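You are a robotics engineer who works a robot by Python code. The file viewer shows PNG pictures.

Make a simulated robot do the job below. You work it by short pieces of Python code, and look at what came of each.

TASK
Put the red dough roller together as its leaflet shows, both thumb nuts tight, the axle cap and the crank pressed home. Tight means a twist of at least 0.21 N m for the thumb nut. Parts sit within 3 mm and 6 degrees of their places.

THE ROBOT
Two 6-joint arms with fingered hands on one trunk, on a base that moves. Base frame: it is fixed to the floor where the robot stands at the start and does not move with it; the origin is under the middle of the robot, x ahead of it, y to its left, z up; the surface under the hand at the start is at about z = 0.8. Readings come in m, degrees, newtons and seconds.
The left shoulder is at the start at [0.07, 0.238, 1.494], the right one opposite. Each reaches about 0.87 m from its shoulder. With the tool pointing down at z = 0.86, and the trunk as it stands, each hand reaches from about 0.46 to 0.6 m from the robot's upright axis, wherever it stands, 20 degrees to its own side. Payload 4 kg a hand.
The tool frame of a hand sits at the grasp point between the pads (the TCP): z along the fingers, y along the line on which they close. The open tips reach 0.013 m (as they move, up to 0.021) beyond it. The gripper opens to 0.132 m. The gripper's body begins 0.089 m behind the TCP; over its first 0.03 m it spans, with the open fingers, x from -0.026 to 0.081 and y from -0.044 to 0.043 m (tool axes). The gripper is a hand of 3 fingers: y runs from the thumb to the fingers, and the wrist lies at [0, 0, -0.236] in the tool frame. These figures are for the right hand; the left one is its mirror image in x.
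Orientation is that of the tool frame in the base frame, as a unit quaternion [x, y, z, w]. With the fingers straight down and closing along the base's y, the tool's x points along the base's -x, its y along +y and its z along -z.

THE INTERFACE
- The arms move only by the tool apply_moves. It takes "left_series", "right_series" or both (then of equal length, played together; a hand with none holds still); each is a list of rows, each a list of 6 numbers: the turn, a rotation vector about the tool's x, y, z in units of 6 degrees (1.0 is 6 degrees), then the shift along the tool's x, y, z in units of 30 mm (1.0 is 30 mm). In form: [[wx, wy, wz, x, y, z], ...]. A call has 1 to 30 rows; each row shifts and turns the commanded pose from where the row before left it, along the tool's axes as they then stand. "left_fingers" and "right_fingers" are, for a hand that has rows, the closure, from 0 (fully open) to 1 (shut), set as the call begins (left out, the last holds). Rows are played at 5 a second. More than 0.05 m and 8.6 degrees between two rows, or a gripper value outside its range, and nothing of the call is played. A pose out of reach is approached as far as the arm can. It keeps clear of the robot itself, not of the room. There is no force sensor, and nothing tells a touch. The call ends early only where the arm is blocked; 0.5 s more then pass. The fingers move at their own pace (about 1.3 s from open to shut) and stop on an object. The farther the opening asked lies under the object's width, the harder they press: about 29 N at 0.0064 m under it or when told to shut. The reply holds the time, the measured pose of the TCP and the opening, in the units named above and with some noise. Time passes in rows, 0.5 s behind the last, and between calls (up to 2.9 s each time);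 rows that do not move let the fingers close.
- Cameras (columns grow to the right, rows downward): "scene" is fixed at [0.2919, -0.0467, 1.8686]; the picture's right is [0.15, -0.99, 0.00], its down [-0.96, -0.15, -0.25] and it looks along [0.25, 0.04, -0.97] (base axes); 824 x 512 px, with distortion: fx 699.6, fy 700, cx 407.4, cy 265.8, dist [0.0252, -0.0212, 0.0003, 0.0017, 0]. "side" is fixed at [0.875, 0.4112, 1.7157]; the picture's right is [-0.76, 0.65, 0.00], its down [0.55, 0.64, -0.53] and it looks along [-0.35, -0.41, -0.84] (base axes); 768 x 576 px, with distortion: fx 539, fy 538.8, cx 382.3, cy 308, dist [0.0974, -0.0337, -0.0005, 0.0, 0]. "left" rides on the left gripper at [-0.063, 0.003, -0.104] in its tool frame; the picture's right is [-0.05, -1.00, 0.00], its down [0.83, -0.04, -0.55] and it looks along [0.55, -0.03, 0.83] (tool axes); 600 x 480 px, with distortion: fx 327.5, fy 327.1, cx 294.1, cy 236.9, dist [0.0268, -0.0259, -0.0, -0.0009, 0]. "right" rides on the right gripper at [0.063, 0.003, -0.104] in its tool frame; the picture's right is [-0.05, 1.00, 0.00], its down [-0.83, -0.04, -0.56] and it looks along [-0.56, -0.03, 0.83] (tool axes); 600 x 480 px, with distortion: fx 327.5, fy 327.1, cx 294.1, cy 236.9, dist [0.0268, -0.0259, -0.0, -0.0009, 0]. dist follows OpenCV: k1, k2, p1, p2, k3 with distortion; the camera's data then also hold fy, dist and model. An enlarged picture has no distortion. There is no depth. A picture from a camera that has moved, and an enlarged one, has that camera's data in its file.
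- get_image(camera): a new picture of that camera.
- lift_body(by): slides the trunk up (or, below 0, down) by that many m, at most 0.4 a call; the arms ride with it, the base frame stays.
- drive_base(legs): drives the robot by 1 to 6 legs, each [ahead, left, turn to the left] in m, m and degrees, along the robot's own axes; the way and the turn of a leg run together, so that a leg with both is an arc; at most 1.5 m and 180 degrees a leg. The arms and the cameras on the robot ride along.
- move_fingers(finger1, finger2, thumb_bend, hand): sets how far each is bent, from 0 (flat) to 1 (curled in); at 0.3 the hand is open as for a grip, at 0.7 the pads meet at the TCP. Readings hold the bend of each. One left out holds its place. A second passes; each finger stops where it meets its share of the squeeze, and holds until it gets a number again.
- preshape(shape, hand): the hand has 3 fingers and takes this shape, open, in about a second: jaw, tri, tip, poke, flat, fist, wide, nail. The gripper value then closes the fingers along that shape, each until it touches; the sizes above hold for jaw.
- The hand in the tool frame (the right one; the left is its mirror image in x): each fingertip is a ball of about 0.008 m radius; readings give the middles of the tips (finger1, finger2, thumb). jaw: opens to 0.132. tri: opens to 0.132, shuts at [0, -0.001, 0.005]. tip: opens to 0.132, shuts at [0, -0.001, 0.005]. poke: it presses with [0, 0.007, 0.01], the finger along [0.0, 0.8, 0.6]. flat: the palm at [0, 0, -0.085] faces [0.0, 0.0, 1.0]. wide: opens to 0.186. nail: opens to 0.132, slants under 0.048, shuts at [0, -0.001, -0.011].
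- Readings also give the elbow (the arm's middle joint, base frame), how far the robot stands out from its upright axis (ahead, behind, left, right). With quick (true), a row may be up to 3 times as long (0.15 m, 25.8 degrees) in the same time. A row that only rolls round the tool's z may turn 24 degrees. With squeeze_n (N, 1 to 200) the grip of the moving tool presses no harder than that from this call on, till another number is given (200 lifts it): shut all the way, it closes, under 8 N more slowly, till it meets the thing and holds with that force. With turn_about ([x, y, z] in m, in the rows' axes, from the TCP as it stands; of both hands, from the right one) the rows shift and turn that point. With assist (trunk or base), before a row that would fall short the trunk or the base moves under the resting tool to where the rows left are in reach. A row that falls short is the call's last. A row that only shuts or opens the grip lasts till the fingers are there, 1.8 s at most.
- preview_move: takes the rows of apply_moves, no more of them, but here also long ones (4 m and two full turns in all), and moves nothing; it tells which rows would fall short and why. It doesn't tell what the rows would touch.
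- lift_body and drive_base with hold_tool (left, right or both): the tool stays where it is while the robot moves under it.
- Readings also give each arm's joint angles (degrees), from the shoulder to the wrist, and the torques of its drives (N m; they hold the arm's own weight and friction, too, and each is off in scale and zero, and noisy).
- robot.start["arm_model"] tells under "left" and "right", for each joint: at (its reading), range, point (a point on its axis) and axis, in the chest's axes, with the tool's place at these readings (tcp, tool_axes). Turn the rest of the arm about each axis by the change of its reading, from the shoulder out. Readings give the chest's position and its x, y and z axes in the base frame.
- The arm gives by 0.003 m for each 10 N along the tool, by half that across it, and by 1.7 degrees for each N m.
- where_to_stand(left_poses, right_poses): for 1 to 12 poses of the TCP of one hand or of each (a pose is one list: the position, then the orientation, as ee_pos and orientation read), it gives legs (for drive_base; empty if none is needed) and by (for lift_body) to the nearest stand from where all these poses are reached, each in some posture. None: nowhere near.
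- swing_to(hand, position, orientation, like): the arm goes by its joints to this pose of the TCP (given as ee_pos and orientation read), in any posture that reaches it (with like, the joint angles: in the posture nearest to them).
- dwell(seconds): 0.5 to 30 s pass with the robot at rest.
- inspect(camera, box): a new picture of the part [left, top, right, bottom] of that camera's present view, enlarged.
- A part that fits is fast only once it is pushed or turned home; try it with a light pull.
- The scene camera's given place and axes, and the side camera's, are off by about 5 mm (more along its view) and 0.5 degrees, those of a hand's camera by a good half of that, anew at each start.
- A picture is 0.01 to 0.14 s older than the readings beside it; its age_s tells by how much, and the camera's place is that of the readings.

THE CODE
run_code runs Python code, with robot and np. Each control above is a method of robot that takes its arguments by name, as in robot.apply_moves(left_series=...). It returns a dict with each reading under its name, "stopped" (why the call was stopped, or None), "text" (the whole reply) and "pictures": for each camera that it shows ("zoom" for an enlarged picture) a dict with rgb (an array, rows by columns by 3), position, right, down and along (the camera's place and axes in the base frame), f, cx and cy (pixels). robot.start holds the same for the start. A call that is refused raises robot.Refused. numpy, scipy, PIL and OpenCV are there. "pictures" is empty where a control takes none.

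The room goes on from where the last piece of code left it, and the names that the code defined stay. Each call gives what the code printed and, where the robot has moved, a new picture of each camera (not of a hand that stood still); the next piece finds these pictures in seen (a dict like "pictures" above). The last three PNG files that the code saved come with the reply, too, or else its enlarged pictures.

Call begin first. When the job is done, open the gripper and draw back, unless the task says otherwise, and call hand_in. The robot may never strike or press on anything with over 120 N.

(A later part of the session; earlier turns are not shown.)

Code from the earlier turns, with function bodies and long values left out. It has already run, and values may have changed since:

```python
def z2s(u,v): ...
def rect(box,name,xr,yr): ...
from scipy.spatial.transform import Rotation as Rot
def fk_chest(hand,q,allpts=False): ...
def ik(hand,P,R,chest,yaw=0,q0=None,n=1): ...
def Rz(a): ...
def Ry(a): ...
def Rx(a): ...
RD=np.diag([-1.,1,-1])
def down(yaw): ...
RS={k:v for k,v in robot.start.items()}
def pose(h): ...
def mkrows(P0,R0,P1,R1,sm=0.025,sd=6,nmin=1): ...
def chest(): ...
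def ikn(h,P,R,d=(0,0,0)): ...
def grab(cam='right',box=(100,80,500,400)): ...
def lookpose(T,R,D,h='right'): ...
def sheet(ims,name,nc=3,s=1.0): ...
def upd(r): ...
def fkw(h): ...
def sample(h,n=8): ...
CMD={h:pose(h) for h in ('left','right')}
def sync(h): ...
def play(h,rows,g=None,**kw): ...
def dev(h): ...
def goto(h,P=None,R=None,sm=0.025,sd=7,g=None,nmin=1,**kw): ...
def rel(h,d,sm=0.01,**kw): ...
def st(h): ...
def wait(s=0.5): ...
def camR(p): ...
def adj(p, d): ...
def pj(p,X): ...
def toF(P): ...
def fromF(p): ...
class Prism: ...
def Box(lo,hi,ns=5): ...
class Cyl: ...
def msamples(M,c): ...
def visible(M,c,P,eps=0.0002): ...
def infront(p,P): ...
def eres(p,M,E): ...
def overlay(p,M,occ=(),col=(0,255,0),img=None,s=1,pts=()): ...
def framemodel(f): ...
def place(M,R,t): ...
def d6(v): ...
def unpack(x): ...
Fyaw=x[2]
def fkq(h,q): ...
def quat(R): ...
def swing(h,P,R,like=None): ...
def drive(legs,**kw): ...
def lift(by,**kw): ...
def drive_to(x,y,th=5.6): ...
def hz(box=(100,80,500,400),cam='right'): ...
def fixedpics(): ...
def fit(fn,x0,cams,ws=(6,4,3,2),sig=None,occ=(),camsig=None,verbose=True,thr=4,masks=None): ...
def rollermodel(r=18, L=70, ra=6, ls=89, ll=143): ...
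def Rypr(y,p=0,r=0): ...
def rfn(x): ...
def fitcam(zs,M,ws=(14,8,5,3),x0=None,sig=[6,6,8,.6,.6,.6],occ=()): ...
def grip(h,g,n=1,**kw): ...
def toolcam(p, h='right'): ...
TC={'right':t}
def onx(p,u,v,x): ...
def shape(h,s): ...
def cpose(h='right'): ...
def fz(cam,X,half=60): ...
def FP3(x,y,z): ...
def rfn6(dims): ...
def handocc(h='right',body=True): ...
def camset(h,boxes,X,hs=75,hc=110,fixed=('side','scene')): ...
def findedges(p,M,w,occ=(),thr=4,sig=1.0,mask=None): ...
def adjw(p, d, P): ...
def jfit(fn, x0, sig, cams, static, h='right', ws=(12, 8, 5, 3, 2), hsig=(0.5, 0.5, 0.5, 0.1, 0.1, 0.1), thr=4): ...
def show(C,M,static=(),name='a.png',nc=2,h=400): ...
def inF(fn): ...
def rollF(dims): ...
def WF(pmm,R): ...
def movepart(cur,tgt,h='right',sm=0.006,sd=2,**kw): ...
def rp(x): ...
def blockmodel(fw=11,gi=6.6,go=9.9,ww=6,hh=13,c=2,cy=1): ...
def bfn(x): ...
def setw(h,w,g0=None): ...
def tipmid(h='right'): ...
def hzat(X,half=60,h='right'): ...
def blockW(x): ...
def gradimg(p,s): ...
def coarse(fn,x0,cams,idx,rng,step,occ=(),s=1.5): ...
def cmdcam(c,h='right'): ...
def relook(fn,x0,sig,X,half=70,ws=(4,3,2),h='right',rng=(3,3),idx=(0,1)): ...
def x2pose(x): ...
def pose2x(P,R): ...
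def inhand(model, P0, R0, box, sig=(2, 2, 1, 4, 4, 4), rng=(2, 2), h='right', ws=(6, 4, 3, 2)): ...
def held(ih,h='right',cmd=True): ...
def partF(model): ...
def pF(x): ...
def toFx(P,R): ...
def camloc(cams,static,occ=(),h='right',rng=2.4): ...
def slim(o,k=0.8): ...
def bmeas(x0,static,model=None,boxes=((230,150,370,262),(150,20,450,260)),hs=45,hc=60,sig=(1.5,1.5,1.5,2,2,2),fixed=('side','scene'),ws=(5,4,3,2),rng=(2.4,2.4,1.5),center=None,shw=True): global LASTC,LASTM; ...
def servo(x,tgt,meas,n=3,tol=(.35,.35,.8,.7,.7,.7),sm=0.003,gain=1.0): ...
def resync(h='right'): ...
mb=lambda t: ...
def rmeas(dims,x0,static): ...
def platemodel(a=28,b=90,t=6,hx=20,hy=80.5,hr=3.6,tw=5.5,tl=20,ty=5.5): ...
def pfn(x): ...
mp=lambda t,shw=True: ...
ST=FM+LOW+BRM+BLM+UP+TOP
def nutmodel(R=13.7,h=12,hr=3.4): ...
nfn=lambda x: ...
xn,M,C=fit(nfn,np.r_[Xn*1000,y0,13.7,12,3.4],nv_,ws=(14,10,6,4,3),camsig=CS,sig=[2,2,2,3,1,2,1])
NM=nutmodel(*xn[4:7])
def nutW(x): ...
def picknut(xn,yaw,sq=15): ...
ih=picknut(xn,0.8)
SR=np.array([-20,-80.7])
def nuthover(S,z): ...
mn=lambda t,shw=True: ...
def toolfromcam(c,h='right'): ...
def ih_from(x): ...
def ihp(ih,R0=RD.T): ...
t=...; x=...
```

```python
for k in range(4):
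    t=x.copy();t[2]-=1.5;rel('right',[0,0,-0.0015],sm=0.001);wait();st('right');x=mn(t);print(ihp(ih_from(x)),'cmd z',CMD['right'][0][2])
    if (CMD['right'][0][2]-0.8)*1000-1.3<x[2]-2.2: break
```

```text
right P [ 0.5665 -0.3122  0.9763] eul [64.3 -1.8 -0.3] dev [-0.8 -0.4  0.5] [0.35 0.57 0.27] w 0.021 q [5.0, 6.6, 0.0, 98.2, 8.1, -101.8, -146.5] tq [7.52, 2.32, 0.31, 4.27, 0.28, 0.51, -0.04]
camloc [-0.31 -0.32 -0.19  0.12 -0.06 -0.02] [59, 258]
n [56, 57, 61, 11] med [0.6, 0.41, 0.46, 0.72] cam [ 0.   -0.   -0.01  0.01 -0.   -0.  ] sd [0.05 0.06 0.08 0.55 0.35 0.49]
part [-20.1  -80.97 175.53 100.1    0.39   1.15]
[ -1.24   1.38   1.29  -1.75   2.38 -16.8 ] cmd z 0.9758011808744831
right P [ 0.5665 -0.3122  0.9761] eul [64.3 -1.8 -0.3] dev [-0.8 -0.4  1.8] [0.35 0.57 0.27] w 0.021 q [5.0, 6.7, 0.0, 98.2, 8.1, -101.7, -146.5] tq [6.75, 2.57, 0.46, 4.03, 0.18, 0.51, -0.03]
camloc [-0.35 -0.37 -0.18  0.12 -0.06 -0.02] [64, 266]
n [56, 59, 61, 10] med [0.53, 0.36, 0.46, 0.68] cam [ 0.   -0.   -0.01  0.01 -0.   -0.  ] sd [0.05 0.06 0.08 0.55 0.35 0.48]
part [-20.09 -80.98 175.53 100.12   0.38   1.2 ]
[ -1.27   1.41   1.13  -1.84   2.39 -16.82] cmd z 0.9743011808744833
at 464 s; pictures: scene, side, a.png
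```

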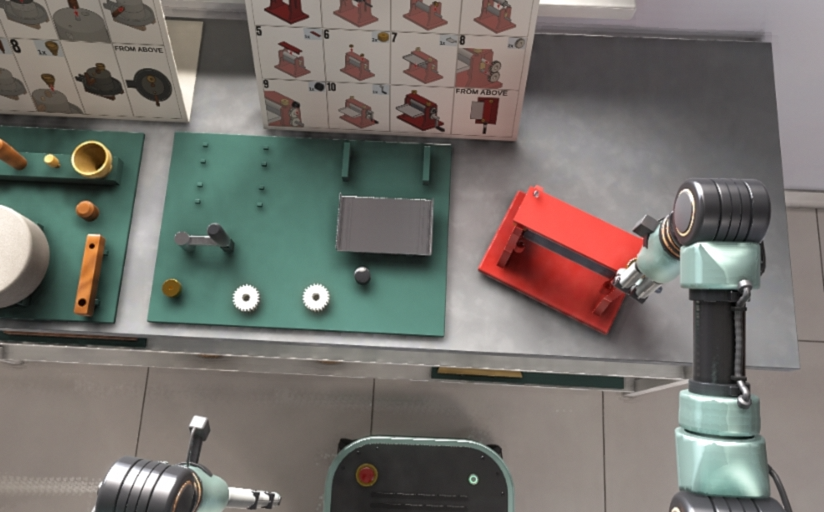

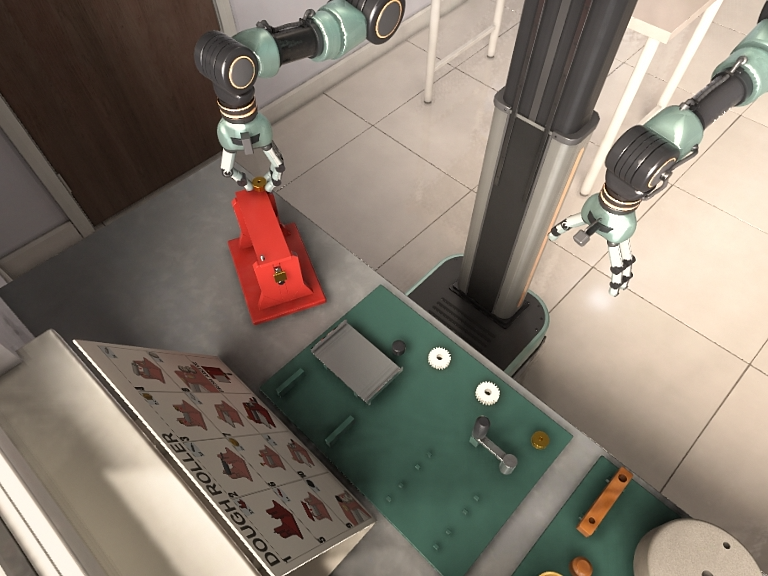

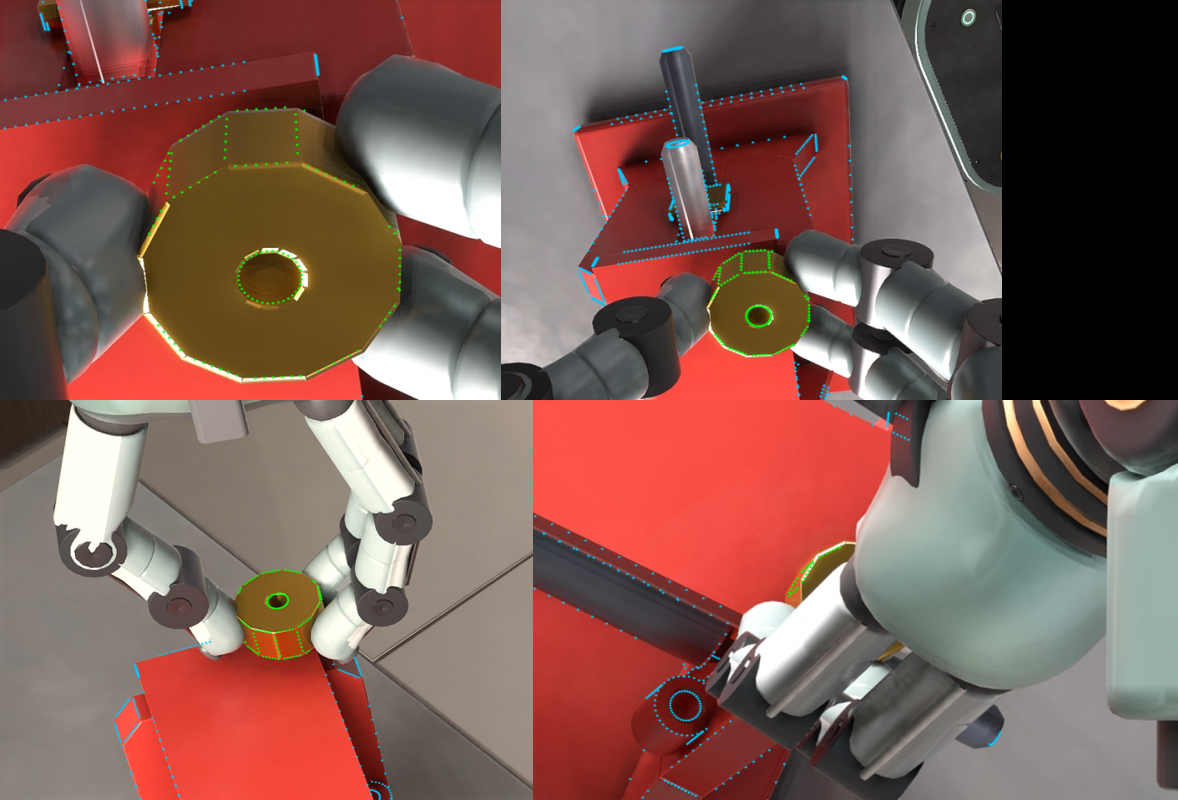

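```python
def turn(axisP,deg,dz=0,step=6,h='right',ax=np.array([0,0,1.]),g=None,**kw):
    n=int(np.ceil(abs(deg)/step));P,R=CMD[h];rows=[]
    for i in range(n):
        D=Rot.from_rotvec(ax*np.radians(deg/n)).as_matrix();P1=axisP+D@(P-axisP)+ax*dz/n;R1=D@R
        rows+=mkrows(P,R,P1,R1,sm=.04,sd=8.5);P,R=P1,R1
    r=play(h,rows,g,**kw)
    if r.get('bad'): raise RuntimeError('short')
    return r
def yawof(R): return np.degrees(np.arctan2(-R[1,0],-R[0,0]))
def tline(): print('yaw %.1f'%yawof(pose('right')[1]),'dev',*dev('right'),'q7',RS['right_joint angles'][6],'tq',RS['right_joint torques'][3:],'w',RS['right_gripper_width'])
ihn=ih_from(x);AX=held(ihn)[0];print(AX,FP3(*SR,175))
def nutstate(S,z0,shw=False):
    global x,ihn
    P,R=held(ihn,cmd=False);t=toFx(P,R);t[:3]=[*S,z0];t[4:]=0
    x=mn(t,shw);ihn=ih_from(x);print('   inhand',ihp(ihn));return x
for k in range(3):
    turn(AX,-30,-0.0001);tline()
nutstate(SR,175,True)
```

```text
[ 0.5667 -0.31    0.9732] [ 0.5658 -0.3109  0.975 ]
yaw 34.2 dev [-0.9 -0.7  0.9] [-0.02  0.38  0.12] q7 -116.8 tq [3.4, 0.44, 0.38, 0.02] w 0.021
yaw 4.3 dev [-0.9 -0.3  2. ] [-0.11  0.18  0.17] q7 -87.2 tq [3.89, 0.35, 0.69, 0.02] w 0.0207
yaw -26.0 dev [0.  0.3 1.3] [ 0.07  0.33 -0.09] q7 -57.3 tq [4.03, 0.47, 0.73, 0.01] w 0.0209
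camloc [-1.34  1.28  0.61  0.21 -0.13  0.2 ] [83, 250]
n [56, 66, 6, 47] med [0.54, 0.38, 0.25, 0.72] cam [ 0.    0.    0.03  0.01 -0.    0.01] sd [0.12 0.06 0.21 0.54 0.38 0.52]
part [-19.64 -81.18 175.1    8.34   2.05  -2.17]
   inhand [ -1.44   0.61   1.31   1.52   3.08 -15.19]
at 468 s; pictures: scene, right, side, a.png
```

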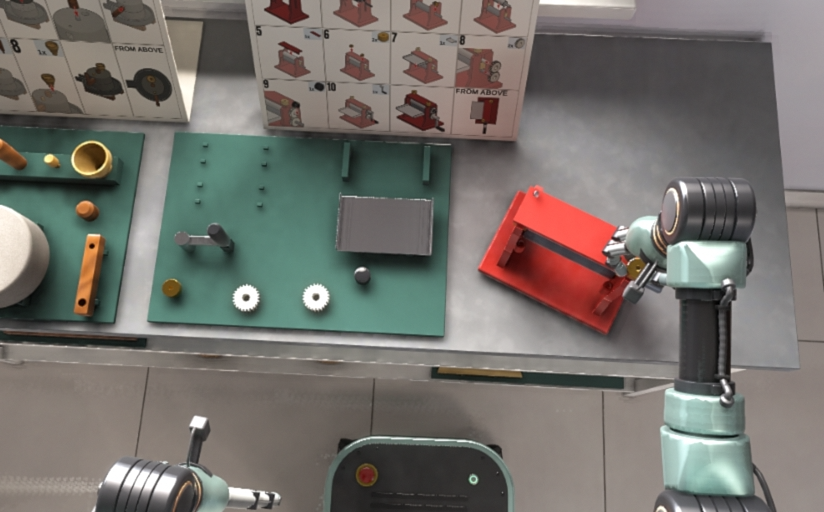

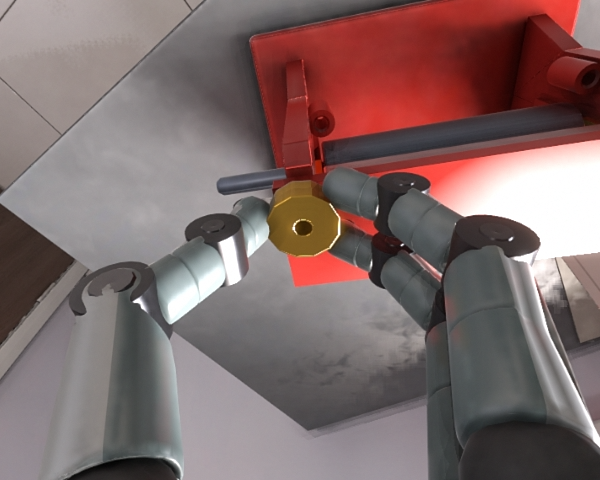

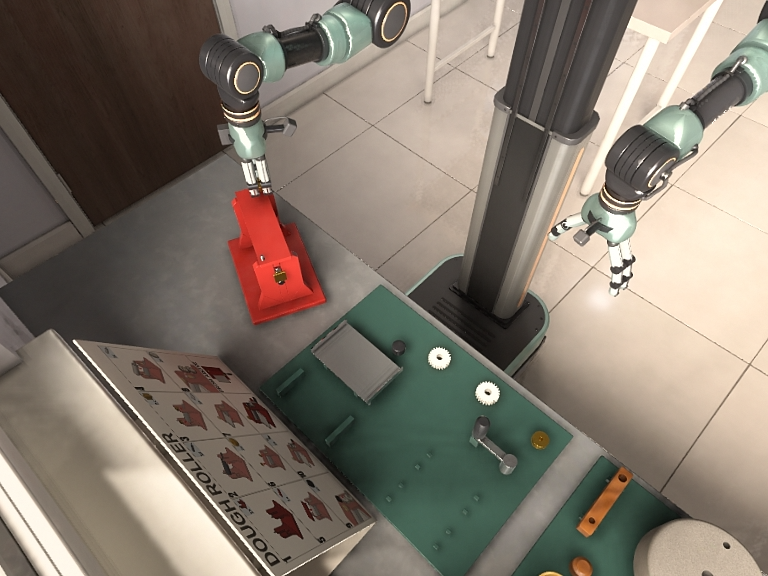

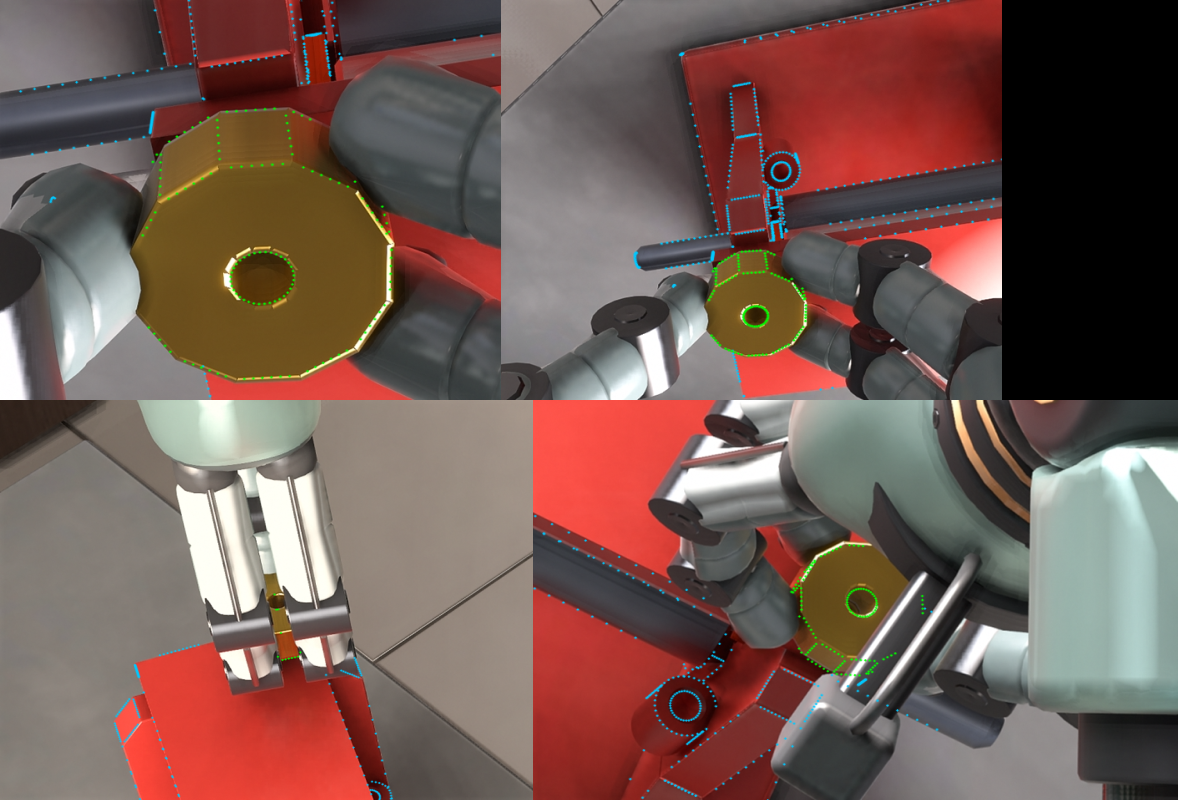

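```python
rel('right',[-0.0006,-0.0004,0]);AX=AX+[-0.0006,-0.0004,0];tline()
for k in range(3):
    turn(AX,-30,-0.0001);tline()
nutstate(SR,174.7)
for k in range(4):
    turn(AX,-30,-0.0001);tline()
    if RS['right_joint torques'][6]>0.2: break
nutstate(SR,174.3,True)
```

```text
yaw -26.0 dev [0.5 0.7 1.3] [ 0.04  0.22 -0.09] q7 -57.2 tq [4.11, 0.47, 0.49, 0.02] w 0.0209
yaw -55.9 dev [-1.4 -1.1  0.7] [-0.09  0.11 -0.02] q7 -27.6 tq [3.84, 0.28, 0.42, 0.02] w 0.0207
yaw -86.0 dev [-1.1 -0.8  2.5] [ 0.09 -0.04 -0.1 ] q7 2.6 tq [3.83, 0.23, 0.51, -0.02] w 0.0207
yaw -116.0 dev [-1.4 -0.6  1.4] [-0.11  0.12 -0.06] q7 32.8 tq [4.18, 0.23, 0.45, -0.06] w 0.0206
camloc [ 0.95  1.03  0.53  0.01 -0.07 -0.02] [16, 78]
n [57, 60, 58, 23] med [0.48, 0.51, 0.3, 0.53] cam [ 0.01 -0.03 -0.02  0.   -0.   -0.  ] sd [0.06 0.1  0.14 0.45 0.32 0.51]
part [-19.99 -80.38 175.76 -81.24   0.23  -0.91]
   inhand [ -1.11   0.66  -0.14  -0.32   1.78 -15.85]
yaw -145.8 dev [-1.8 -1.4  2.1] [-0.08 -0.05  0.12] q7 62.9 tq [3.94, 0.1, 0.59, -0.01] w 0.0202
yaw -175.7 dev [-1.8 -0.1  1.5] [-0.24 -0.08  0.18] q7 93.1 tq [3.5, 0.13, 0.37, 0.01] w 0.0198
yaw 154.0 dev [-1.5 -0.   1.3] [-0.13 -0.08 -0.08] q7 123.6 tq [4.11, -0.15, 0.51, 0.01] w 0.0208
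yaw 124.0 dev [-1.3 -0.4  2.2] [-0.15  0.41 -0.11] q7 153.9 tq [3.73, -0.32, 0.25, 0.02] w 0.0209
camloc [ 1.49 -0.27  0.32  0.15 -0.09  0.05] [9, 213]
n [61, 64, 53, 53] med [0.5, 0.27, 0.6, 0.69] cam [ 0.03  0.06 -0.07  0.01 -0.   -0.  ] sd [0.06 0.05 0.1  0.48 0.35 0.42]
part [-19.99 -81.   175.15 159.02  -0.47  -0.93]
   inhand [ -1.45   1.17   0.42  -0.21   1.18 -16.07]
at 478 s; pictures: scene, right, side, a.png
```

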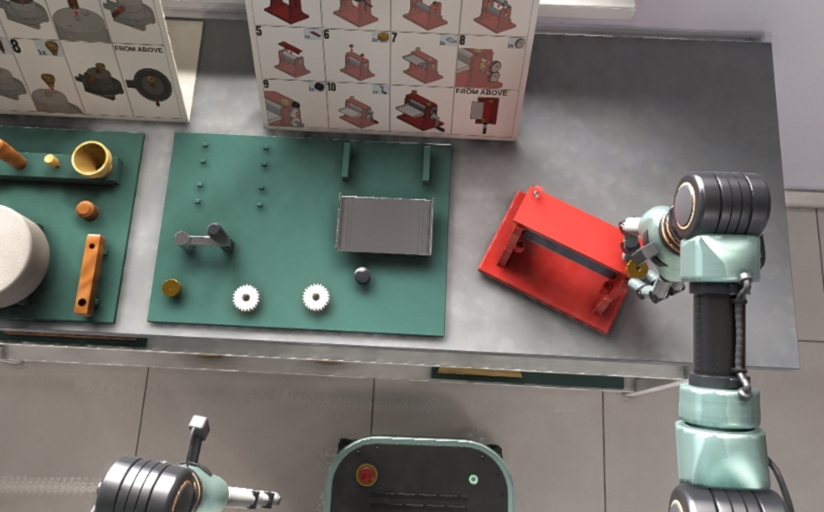

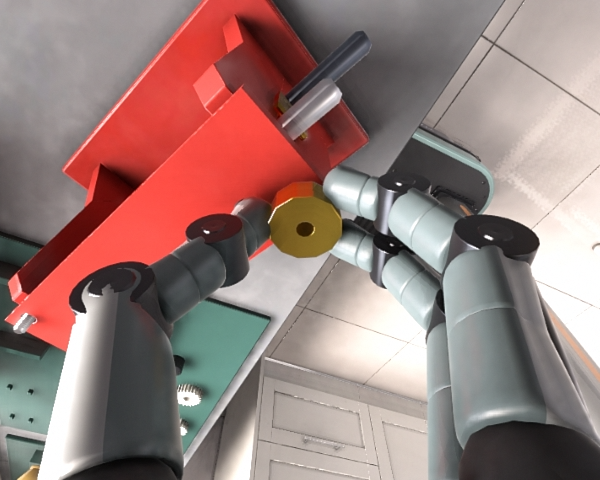

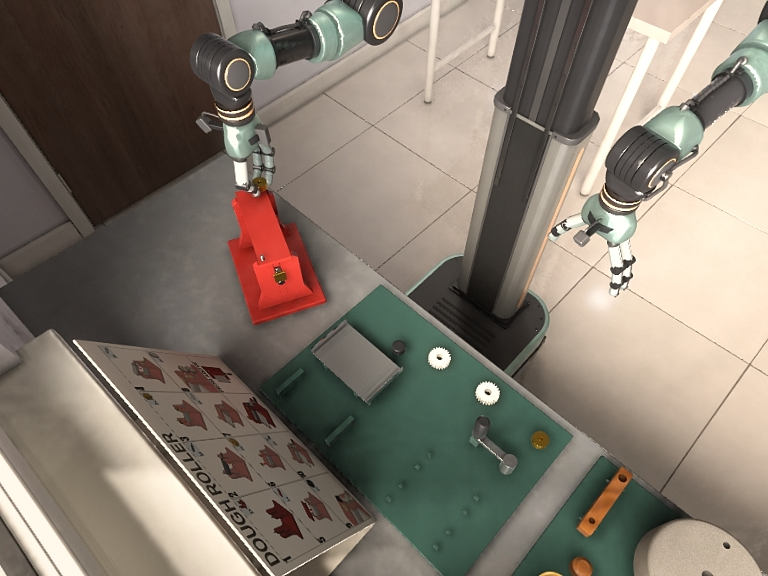

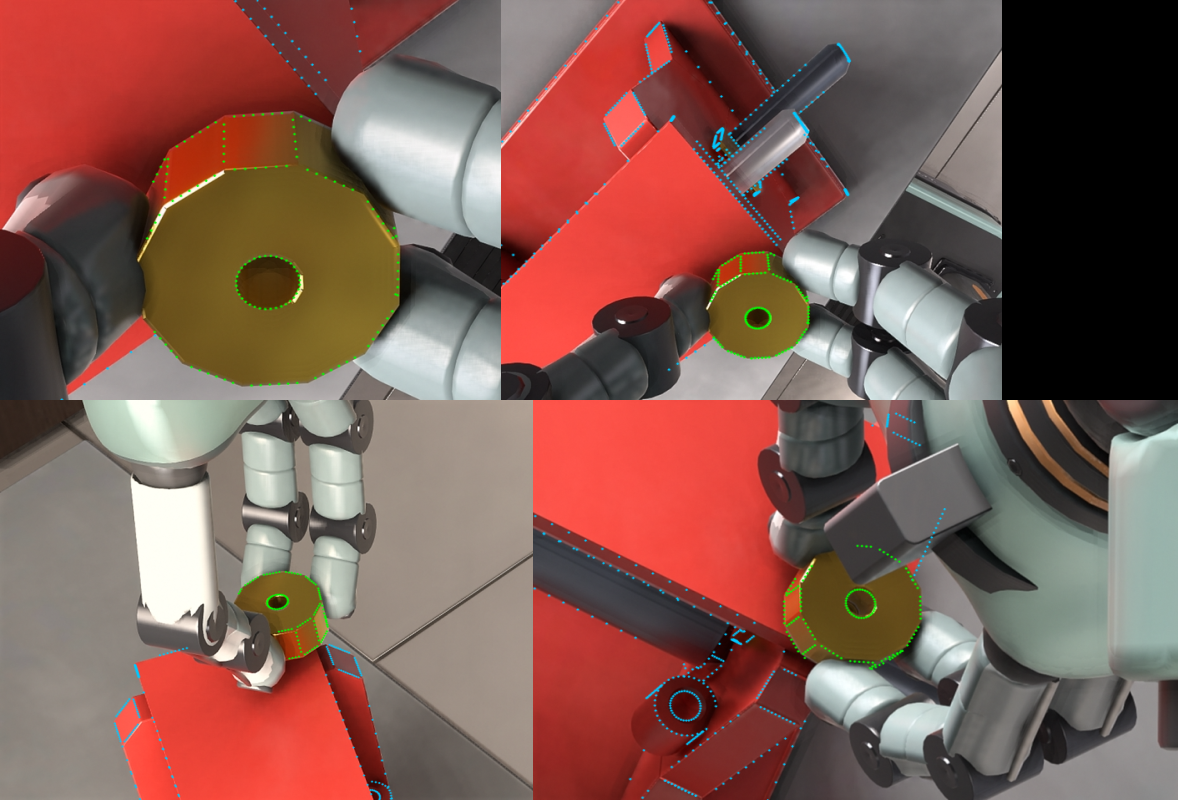

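```python
def nutfix(S,z0,yw,shw=False):
    X=FP3(*S,172);cams=[fz('side',X,30),fz('scene',X,40)];o=handocc()
    for c in cams: c['occ']=slim(o,.9)[:12]+o[14:]
    fn=partF(NM);x1=coarse(fn,[*S,z0,yw,0,0],cams,(2,3),(2.5,15),(.25,1.5),occ=ST)
    x,M,C=fit(fn,x1,cams,ws=(5,3,2),sig=[.7,.7,2,5,2,2],occ=ST);print('nut',x.round(2))
    if shw: show(C,M)
    return x
grip('right',0.72);wait()
rel('right',[-0.0012,-0.0003,0.0012]);AX=AX+[-0.0012,-0.0003,0]
xf=nutfix(SR,175,159)
turn(AX,300,0,step=8.3);tline()
xf=nutfix(SR,175,159,True)
```

```text
g 0.72 w 0.0367 tips [[0.0125, 0.0254, 0.0052], [-0.0121, 0.0256, 0.005], [0.0009, -0.0273, 0.0046]] bend [0.59, 0.59, 0.59]
n [77, 62] med [0.48, 0.54]
nut [-20.04 -80.57 175.24 158.93   0.25   0.35]
yaw 64.0 dev [-1.2  0.8  1.2] [-0.03  0.33 -0.06] q7 -146.3 tq [3.54, 0.13, 0.01, -0.05] w 0.0371
n [87, 17] med [0.43, 0.54]
nut [-20.09 -80.67 175.04 158.6   -0.73  -0.36]
at 488 s; pictures: scene, right, side, a.png
```

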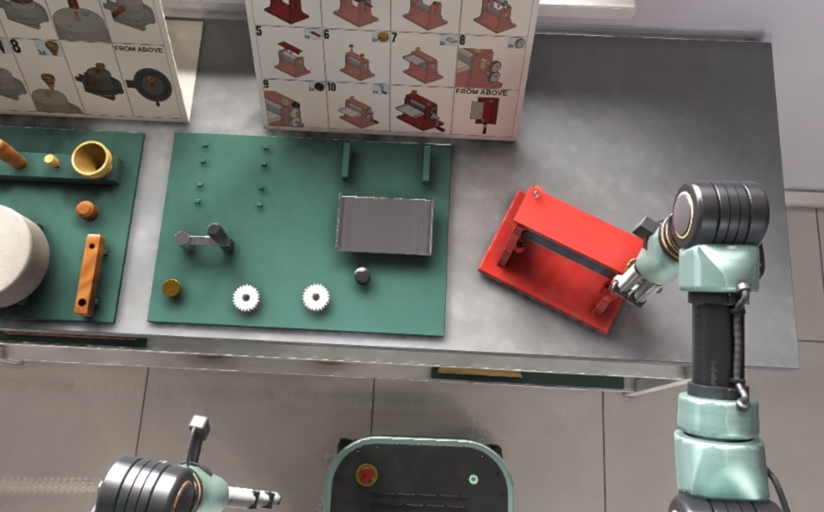

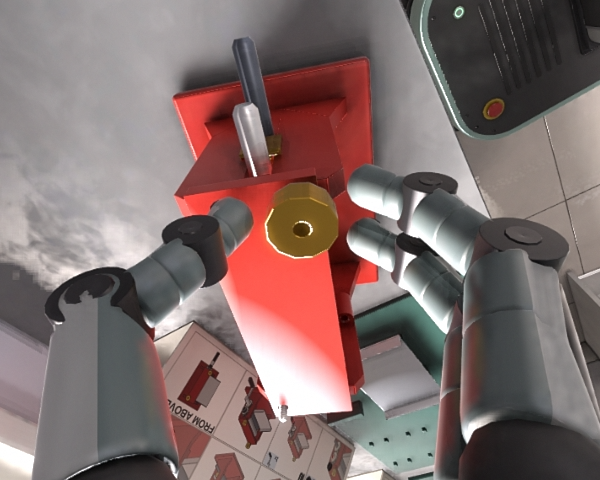

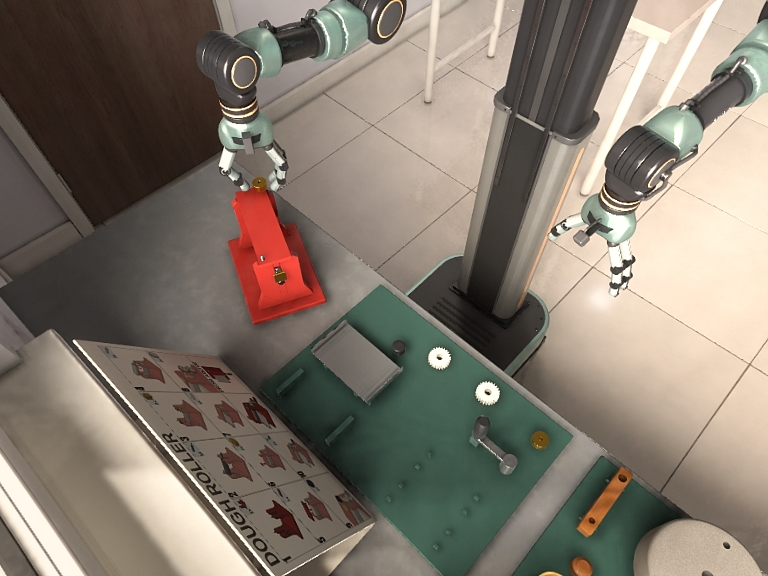

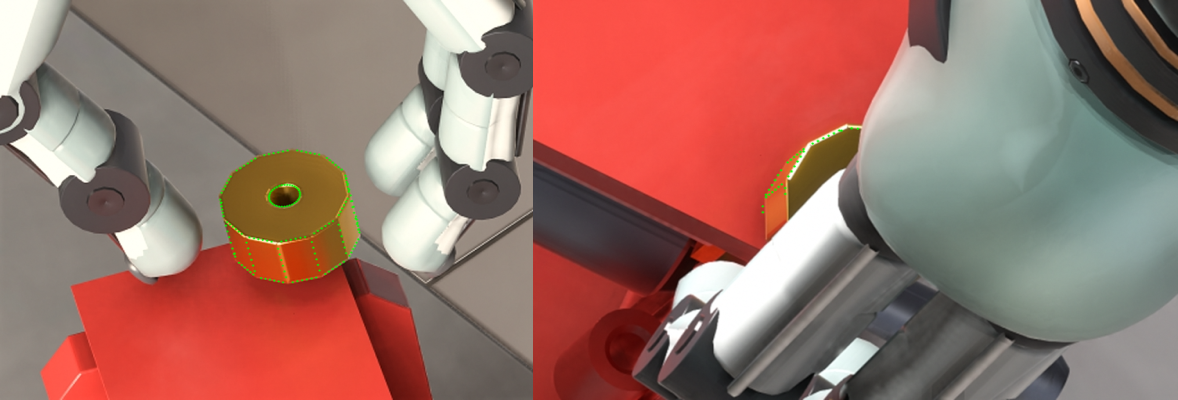

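```python
IHN=np.array([-0.0009,0.0014,0.0003])
def regrip(S,xf,yaw0=66,sq=15):
    global AX,ihn
    yw=xf[3]+Fyaw-15;yaw=yaw0-((yaw0-yw)%30);Rg=down(yaw)
    P,R=CMD['right'];goto('right',P,Rg,sm=.005,sd=8);wait()
    Nw=pF(xf);x0=pose2x(Nw[0],Rz(xf[3]+Fyaw))
    xx,M,C=relook(nutW,x0,[2,2,.05,2,.01,.01],Nw[0]);dz=dev('right')[0][2]/2000
    Nc=np.r_[xx[:2]/1000,Nw[0][2]-dz];goto('right',Nc-Rg@IHN,Rg,sm=.002);AX=Nc-Rg@[IHN[0]*.6,0,0]
    grip('right',1.0,squeeze_n=sq);ihn=(IHN,RD.T@Rz(15));return yaw
def stroke(yaw,lim=0.17,pitch=0.001,end=-240):
    tq=[];n=int((yaw-end)//30)
    for k in range(n):
        turn(AX,-30,-pitch/12,step=7.5);t=RS['right_joint torques'];tq.append(t[6])
        if abs(t[6])>lim: break
    print('tq7',tq);tline();return k+1,abs(t[6])>lim
yaw=regrip(SR,xf);tline();rel('right',[0,0,-0.0005])
n,tight=stroke(yaw)
xf=nutfix(SR,174.3,xf[3]-30*n,True)
```

```text
n [61] med [0.47]
g 1.0 w 0.0198 tips [[0.0121, 0.0171, 0.0045], [-0.0128, 0.0174, 0.0049], [0.0001, -0.0195, 0.0037]] bend [0.65, 0.64, 0.63]
yaw 64.4 dev [-1.8  1.2  0.7] [-0.06  0.1  -0.19] q7 -147.2 tq [3.85, 0.04, 0.08, -0.07] w 0.0198
tq7 [0.0, 0.01, 0.02, 0.05, 0.03, 0.0, -0.01, 0.01, 0.02, -0.04]
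yaw 124.6 dev [-1.1  0.8  2.3] [-0.25  0.26 -0.05] q7 152.7 tq [3.89, 0.0, -0.11, -0.04] w 0.0186
n [44, 34] med [0.46, 0.52]
nut [ -20.13  -80.62  174.31 -140.25   -0.35   -0.16]
at 503 s; pictures: scene, right, side, a.png
```

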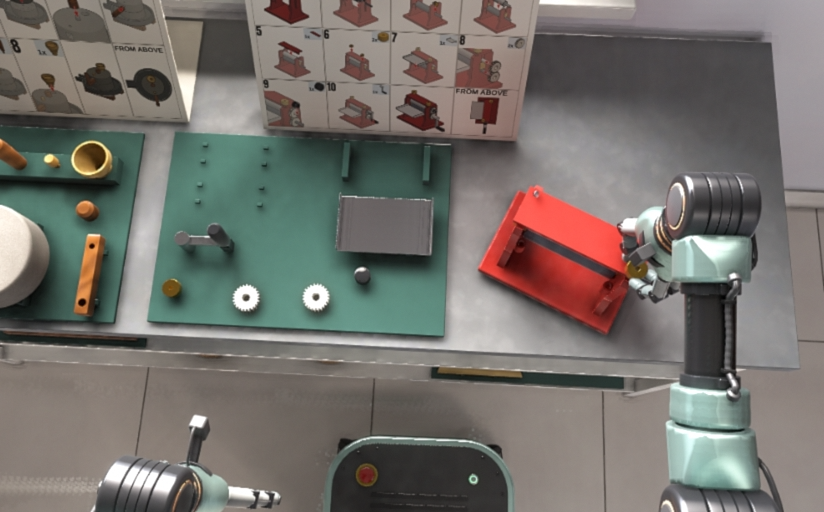

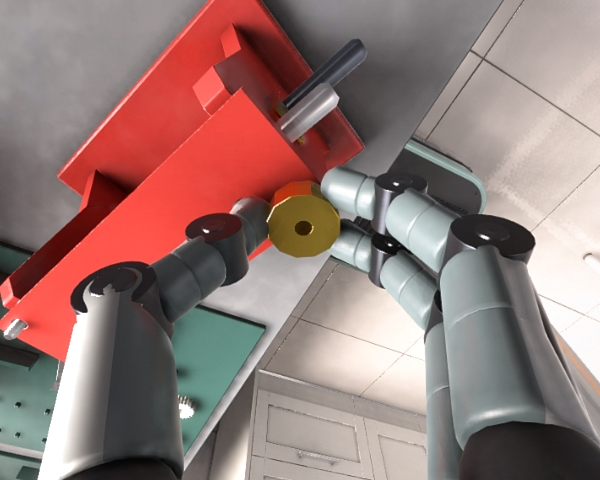

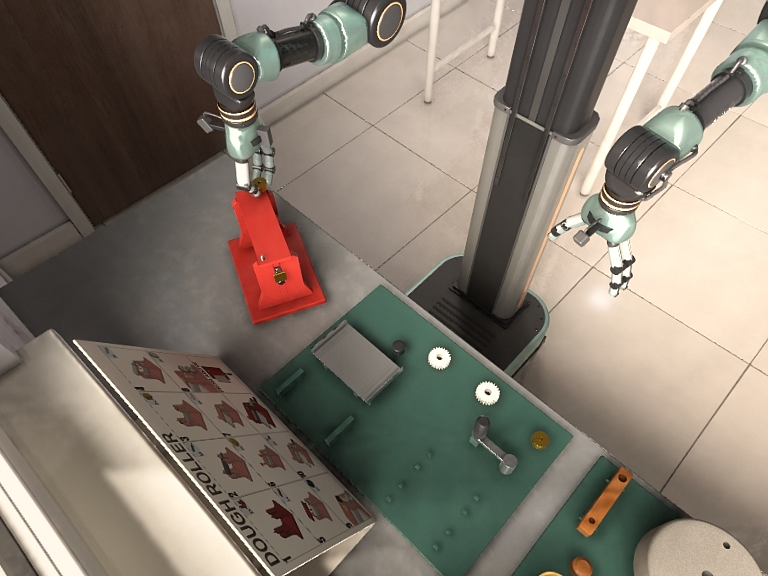

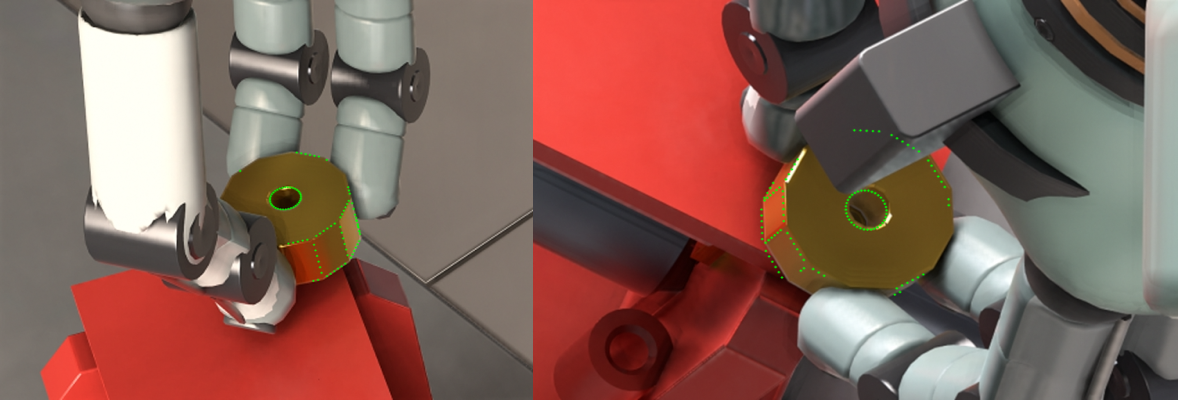

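```python
def rewind(yaw0=62):
    grip('right',0.72);rel('right',[0,0,0.001]);q=RS['right_joint angles'][6];cur=-(q+90)+RS['robot x, y, heading'][2]
    turn(AX,yaw0-cur,0,step=8.3)
for s_ in range(4):
    rewind();xf=nutfix(SR,xf[2],xf[3]);yaw=regrip(SR,xf);n,tight=stroke(yaw)
    xf=nutfix(SR,xf[2]-n/12,xf[3]-30*n,True)
    if tight: break
```

```text
g 0.72 w 0.0349 tips [[0.0122, 0.0259, 0.0058], [-0.0129, 0.0259, 0.0059], [-0.0003, -0.0271, 0.0042]] bend [0.59, 0.59, 0.59]
n [89, 0] med [0.4, None]
nut [ -20.03  -80.49  174.31 -138.4    -0.18   -0.64]
n [60] med [0.65]
g 1.0 w 0.0172 tips [[0.0116, 0.0166, 0.0048], [-0.0116, 0.0188, 0.0058], [0.0007, -0.0183, 0.0039]] bend [0.65, 0.63, 0.65]
tq7 [-0.04, 0.04, 0.01, 0.03, 0.05, 0.03, 0.0, 0.03, 0.03]
yaw 127.3 dev [2.1 1.2 2. ] [-0.05 -0.1  -0.33] q7 149.9 tq [4.04, 0.23, -0.45, 0.03] w 0.0179
n [46, 34] med [0.27, 0.52]
nut [ -20.07  -80.66  173.55 -409.61   -0.12   -0.44]
g 0.72 w 0.0374 tips [[0.0119, 0.0257, 0.0054], [-0.0121, 0.0277, 0.005], [-0.0004, -0.0284, 0.0047]] bend [0.59, 0.59, 0.58]
n [89, 0] med [0.49, None]
nut [ -20.06  -80.44  173.65 -409.93    0.81    0.19]
n [55] med [0.56]
g 1.0 w 0.0205 tips [[0.012, 0.0167, 0.0053], [-0.0122, 0.0186, 0.0058], [0.0003, -0.0184, 0.0041]] bend [0.65, 0.63, 0.64]
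tq7 [0.0, 0.03, -0.01, 0.06, -0.02, -0.04, 0.06, -0.02, -0.02]
yaw 125.9 dev [2.4 0.8 2.1] [-0.   -0.   -0.18] q7 151.4 tq [4.1, -0.05, -0.36, -0.02] w 0.0183
n [51, 30] med [0.44, 0.41]
nut [ -20.19  -80.62  172.78 -678.77    0.61    0.28]
g 0.72 w 0.0357 tips [[0.0114, 0.0257, 0.0048], [-0.0115, 0.0261, 0.0048], [0.0007, -0.0272, 0.0042]] bend [0.59, 0.59, 0.59]
n [85, 6] med [0.46, 0.64]
nut [ -20.08  -80.68  172.68 -677.54   -0.32    0.56]
n [51] med [0.74]
g 1.0 w 0.0185 tips [[0.0123, 0.0168, 0.0053], [-0.0122, 0.0197, 0.0059], [-0.0001, -0.0187, 0.004]] bend [0.65, 0.63, 0.64]
tq7 [-0.07, 0.06, 0.05, 0.04, 0.02, 0.04, 0.0, -0.03, -0.02]
yaw 128.3 dev [2.3 0.9 2.8] [-0.2  -0.16 -0.17] q7 149.0 tq [4.01, -0.16, -0.3, -0.02] w 0.0173
n [51, 39] med [0.34, 0.47]
nut [ -20.05  -80.71  172.04 -948.92   -0.7     0.94]
g 0.72 w 0.036 tips [[0.011, 0.026, 0.0049], [-0.0122, 0.027, 0.0063], [-0.0003, -0.0286, 0.004]] bend [0.59, 0.59, 0.59]
n [91, 3] med [0.5, 0.24]
nut [ -20.07  -80.59  172.07 -949.53   -0.6    -0.23]
n [17] med [0.46]
g 1.0 w 0.0197 tips [[0.0119, 0.0155, 0.005], [-0.0123, 0.019, 0.0053], [-0.0003, -0.0183, 0.0041]] bend [0.65, 0.63, 0.64]
tq7 [0.02, 0.04, 0.14, 0.26]
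yaw -83.5 dev [0.4 5.5 3.4] [0.4  0.1  0.01] q7 0.9 tq [3.57, -1.11, 0.07, 0.26] w 0.0191
n [39, 36] med [0.37, 0.43]
nut [  -20.02   -80.79   171.72 -1060.84    -0.5     -0.61]
at 592 s; pictures: scene, right, side, a.png
```

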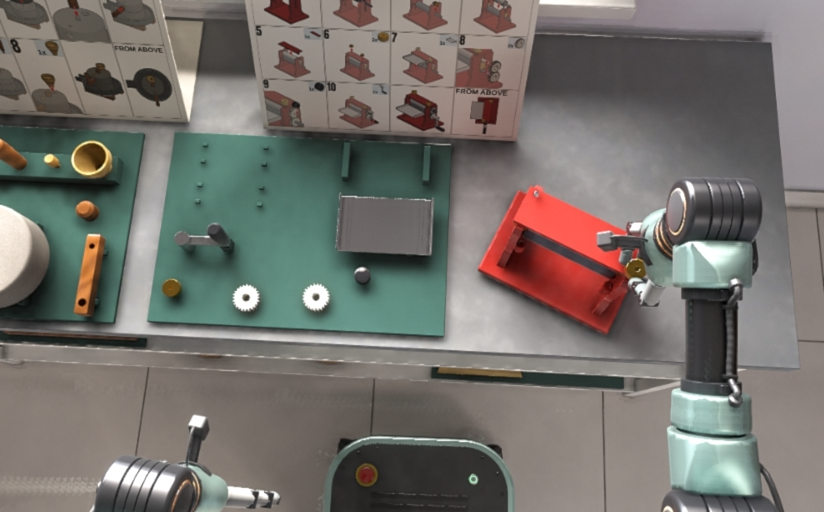

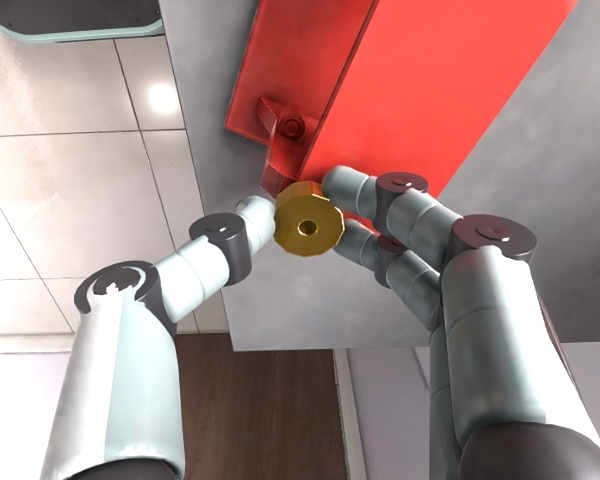

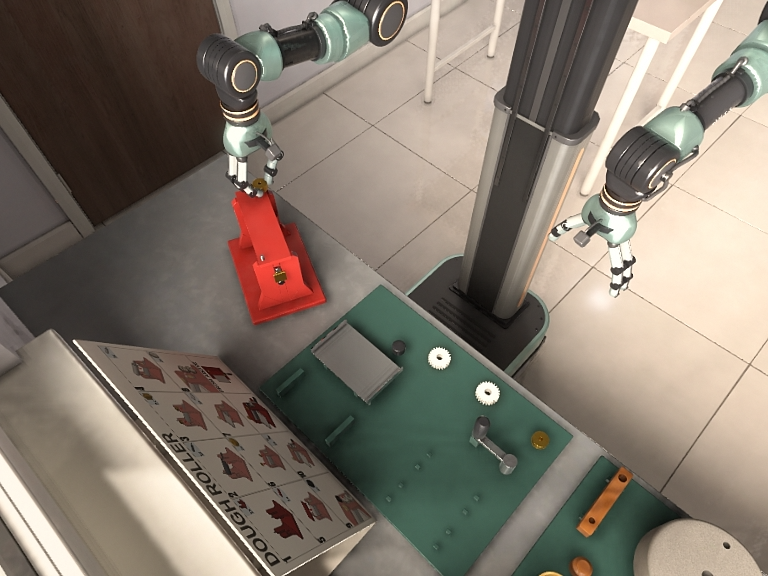

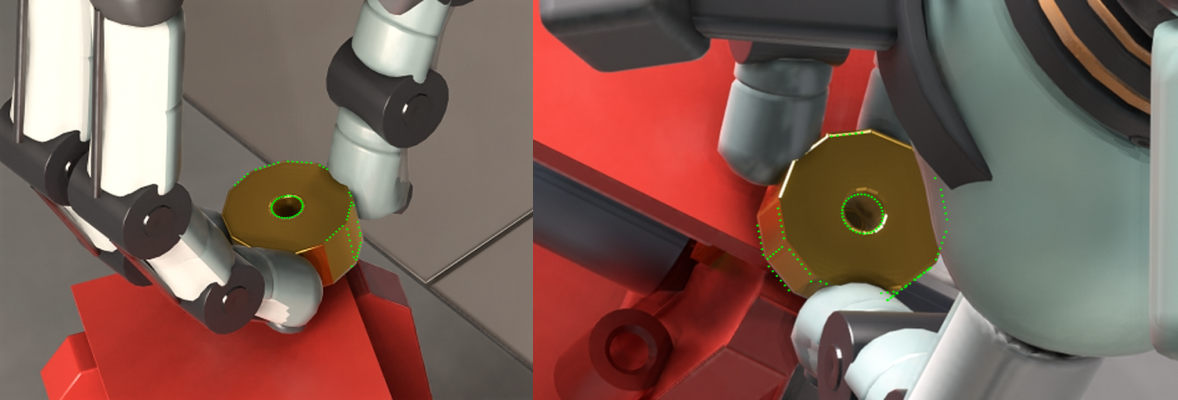

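```python
def tighten(S,xf,goal=0.40,sq=25,yaw0=-75):
    grip('right',0.72);rel('right',[0,0,0.001]);wait();resync();xf=nutfix(S,xf[2],xf[3])
    yaw=regrip(S,xf,yaw0,sq);wait();tline();log=[]
    for k in range(16):
        turn(AX,-4,0,step=2);t=RS['right_joint torques'];log.append(t[6])
        if t[6]>=goal: break
    print('tq7',log);tline();x2=nutfix(S,xf[2],xf[3]-2*len(log),True);print('hand turned',4*len(log),'nut turned (mod 30)',(xf[3]-x2[3])%30);return x2
xf=tighten(SR,xf)
```

```text
g 0.72 w 0.0359 tips [[0.012, 0.0272, 0.0055], [-0.0121, 0.0263, 0.0055], [-0.0001, -0.027, 0.0035]] bend [0.58, 0.59, 0.59]
n [69, 78] med [0.52, 0.61]
nut [  -19.9    -80.74   171.84 -1060.24     0.31    -0.35]
n [80] med [0.42]
g 1.0 w 0.0199 tips [[0.0125, 0.0169, 0.0049], [-0.0121, 0.0167, 0.0051], [0.0005, -0.0176, 0.0026]] bend [0.65, 0.65, 0.64]
yaw -104.4 dev [-1.5  0.  -0.7] [-0.32  0.04 -0.16] q7 21.6 tq [4.03, 0.08, 0.15, -0.08] w 0.0199
tq7 [0.14, 0.21, 0.29, 0.28, 0.31, 0.35, 0.35, 0.26, 0.33, 0.32, 0.35, 0.38, 0.43]
yaw -155.8 dev [-1.1  0.1  0.2] [-0.41  0.27  0.46] q7 72.9 tq [3.9, -0.56, -0.06, 0.43] w 0.02
n [47, 20] med [0.34, 0.63]
nut [  -20.02   -80.63   171.81 -1094.04    -0.55    -0.24]
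hand turned 52 nut turned (mod 30) 3.8081010634161885
at 608 s; pictures: scene, right, side, a.png
```

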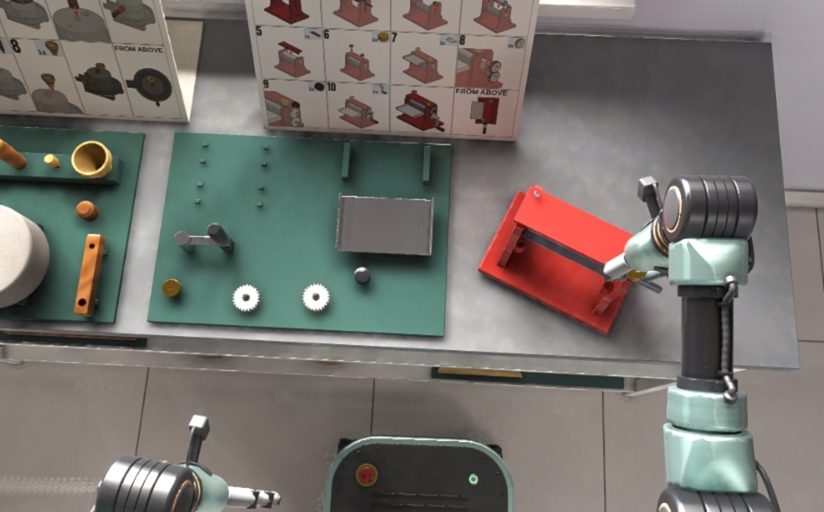

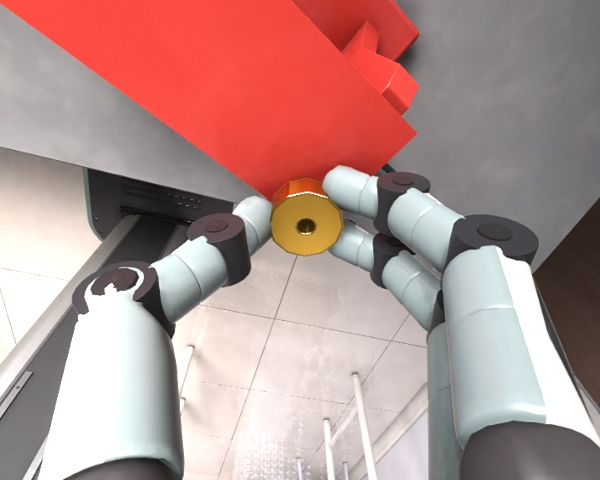

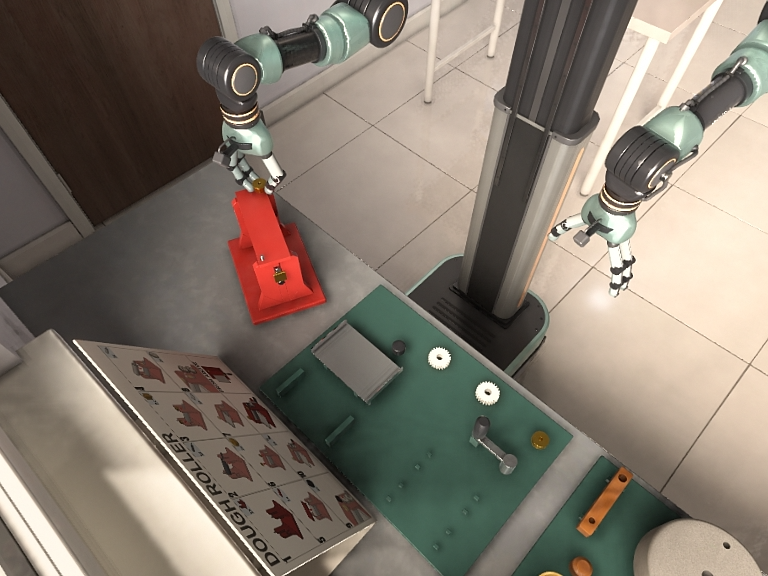

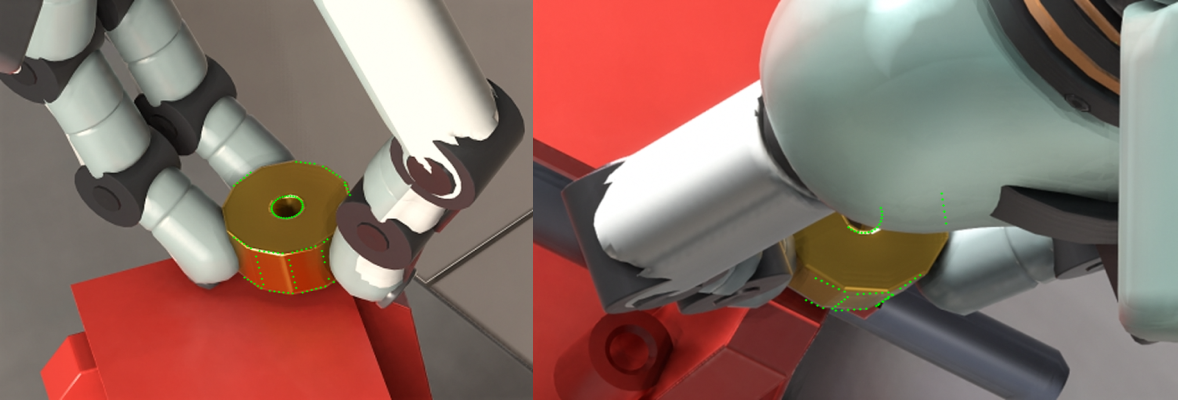

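```python
grip('right',0.70);wait();xf=nutfix(SR,171.8,xf[3]);xNR=xf.copy()
rel('right',[0,0,0.06],sm=0.01);goto('right',[0.54,-0.30,1.04],down(-90))
drive_to(0.035,0.52)
N2=np.array([0.4722,0.3492,0.817]);nv_=[]
for yaw in (-170,-80):
    R=down(yaw);P=lookpose(N2,R,0.255);print(P,ikn('right',P,R))
```

```text
g 0.7 w 0.0404 tips [[0.0114, 0.0293, 0.0048], [-0.012, 0.0269, 0.0051], [0.0003, -0.0295, 0.0045]] bend [0.58, 0.58, 0.58]
n [88, 27] med [0.44, 0.49]
nut [  -20.05   -80.71   171.73 -1097.77     0.12     0.12]
base [0.0404, 0.52, 7.1]
[0.5514 0.3584 0.9243] (array([ 13.6,  -2.1,   0. ,  77.7,  -2.1, -91.6,  87.6]), np.float64(0.0))
[0.463  0.4284 0.9243] (array([ -0.9, -16.6,   0. ,  92.8, -16.6, -92. ,  -3.7]), np.float64(0.0))
at 620 s; pictures: scene, right, left, side, 933_zoom.png, 934_zoom.png
```

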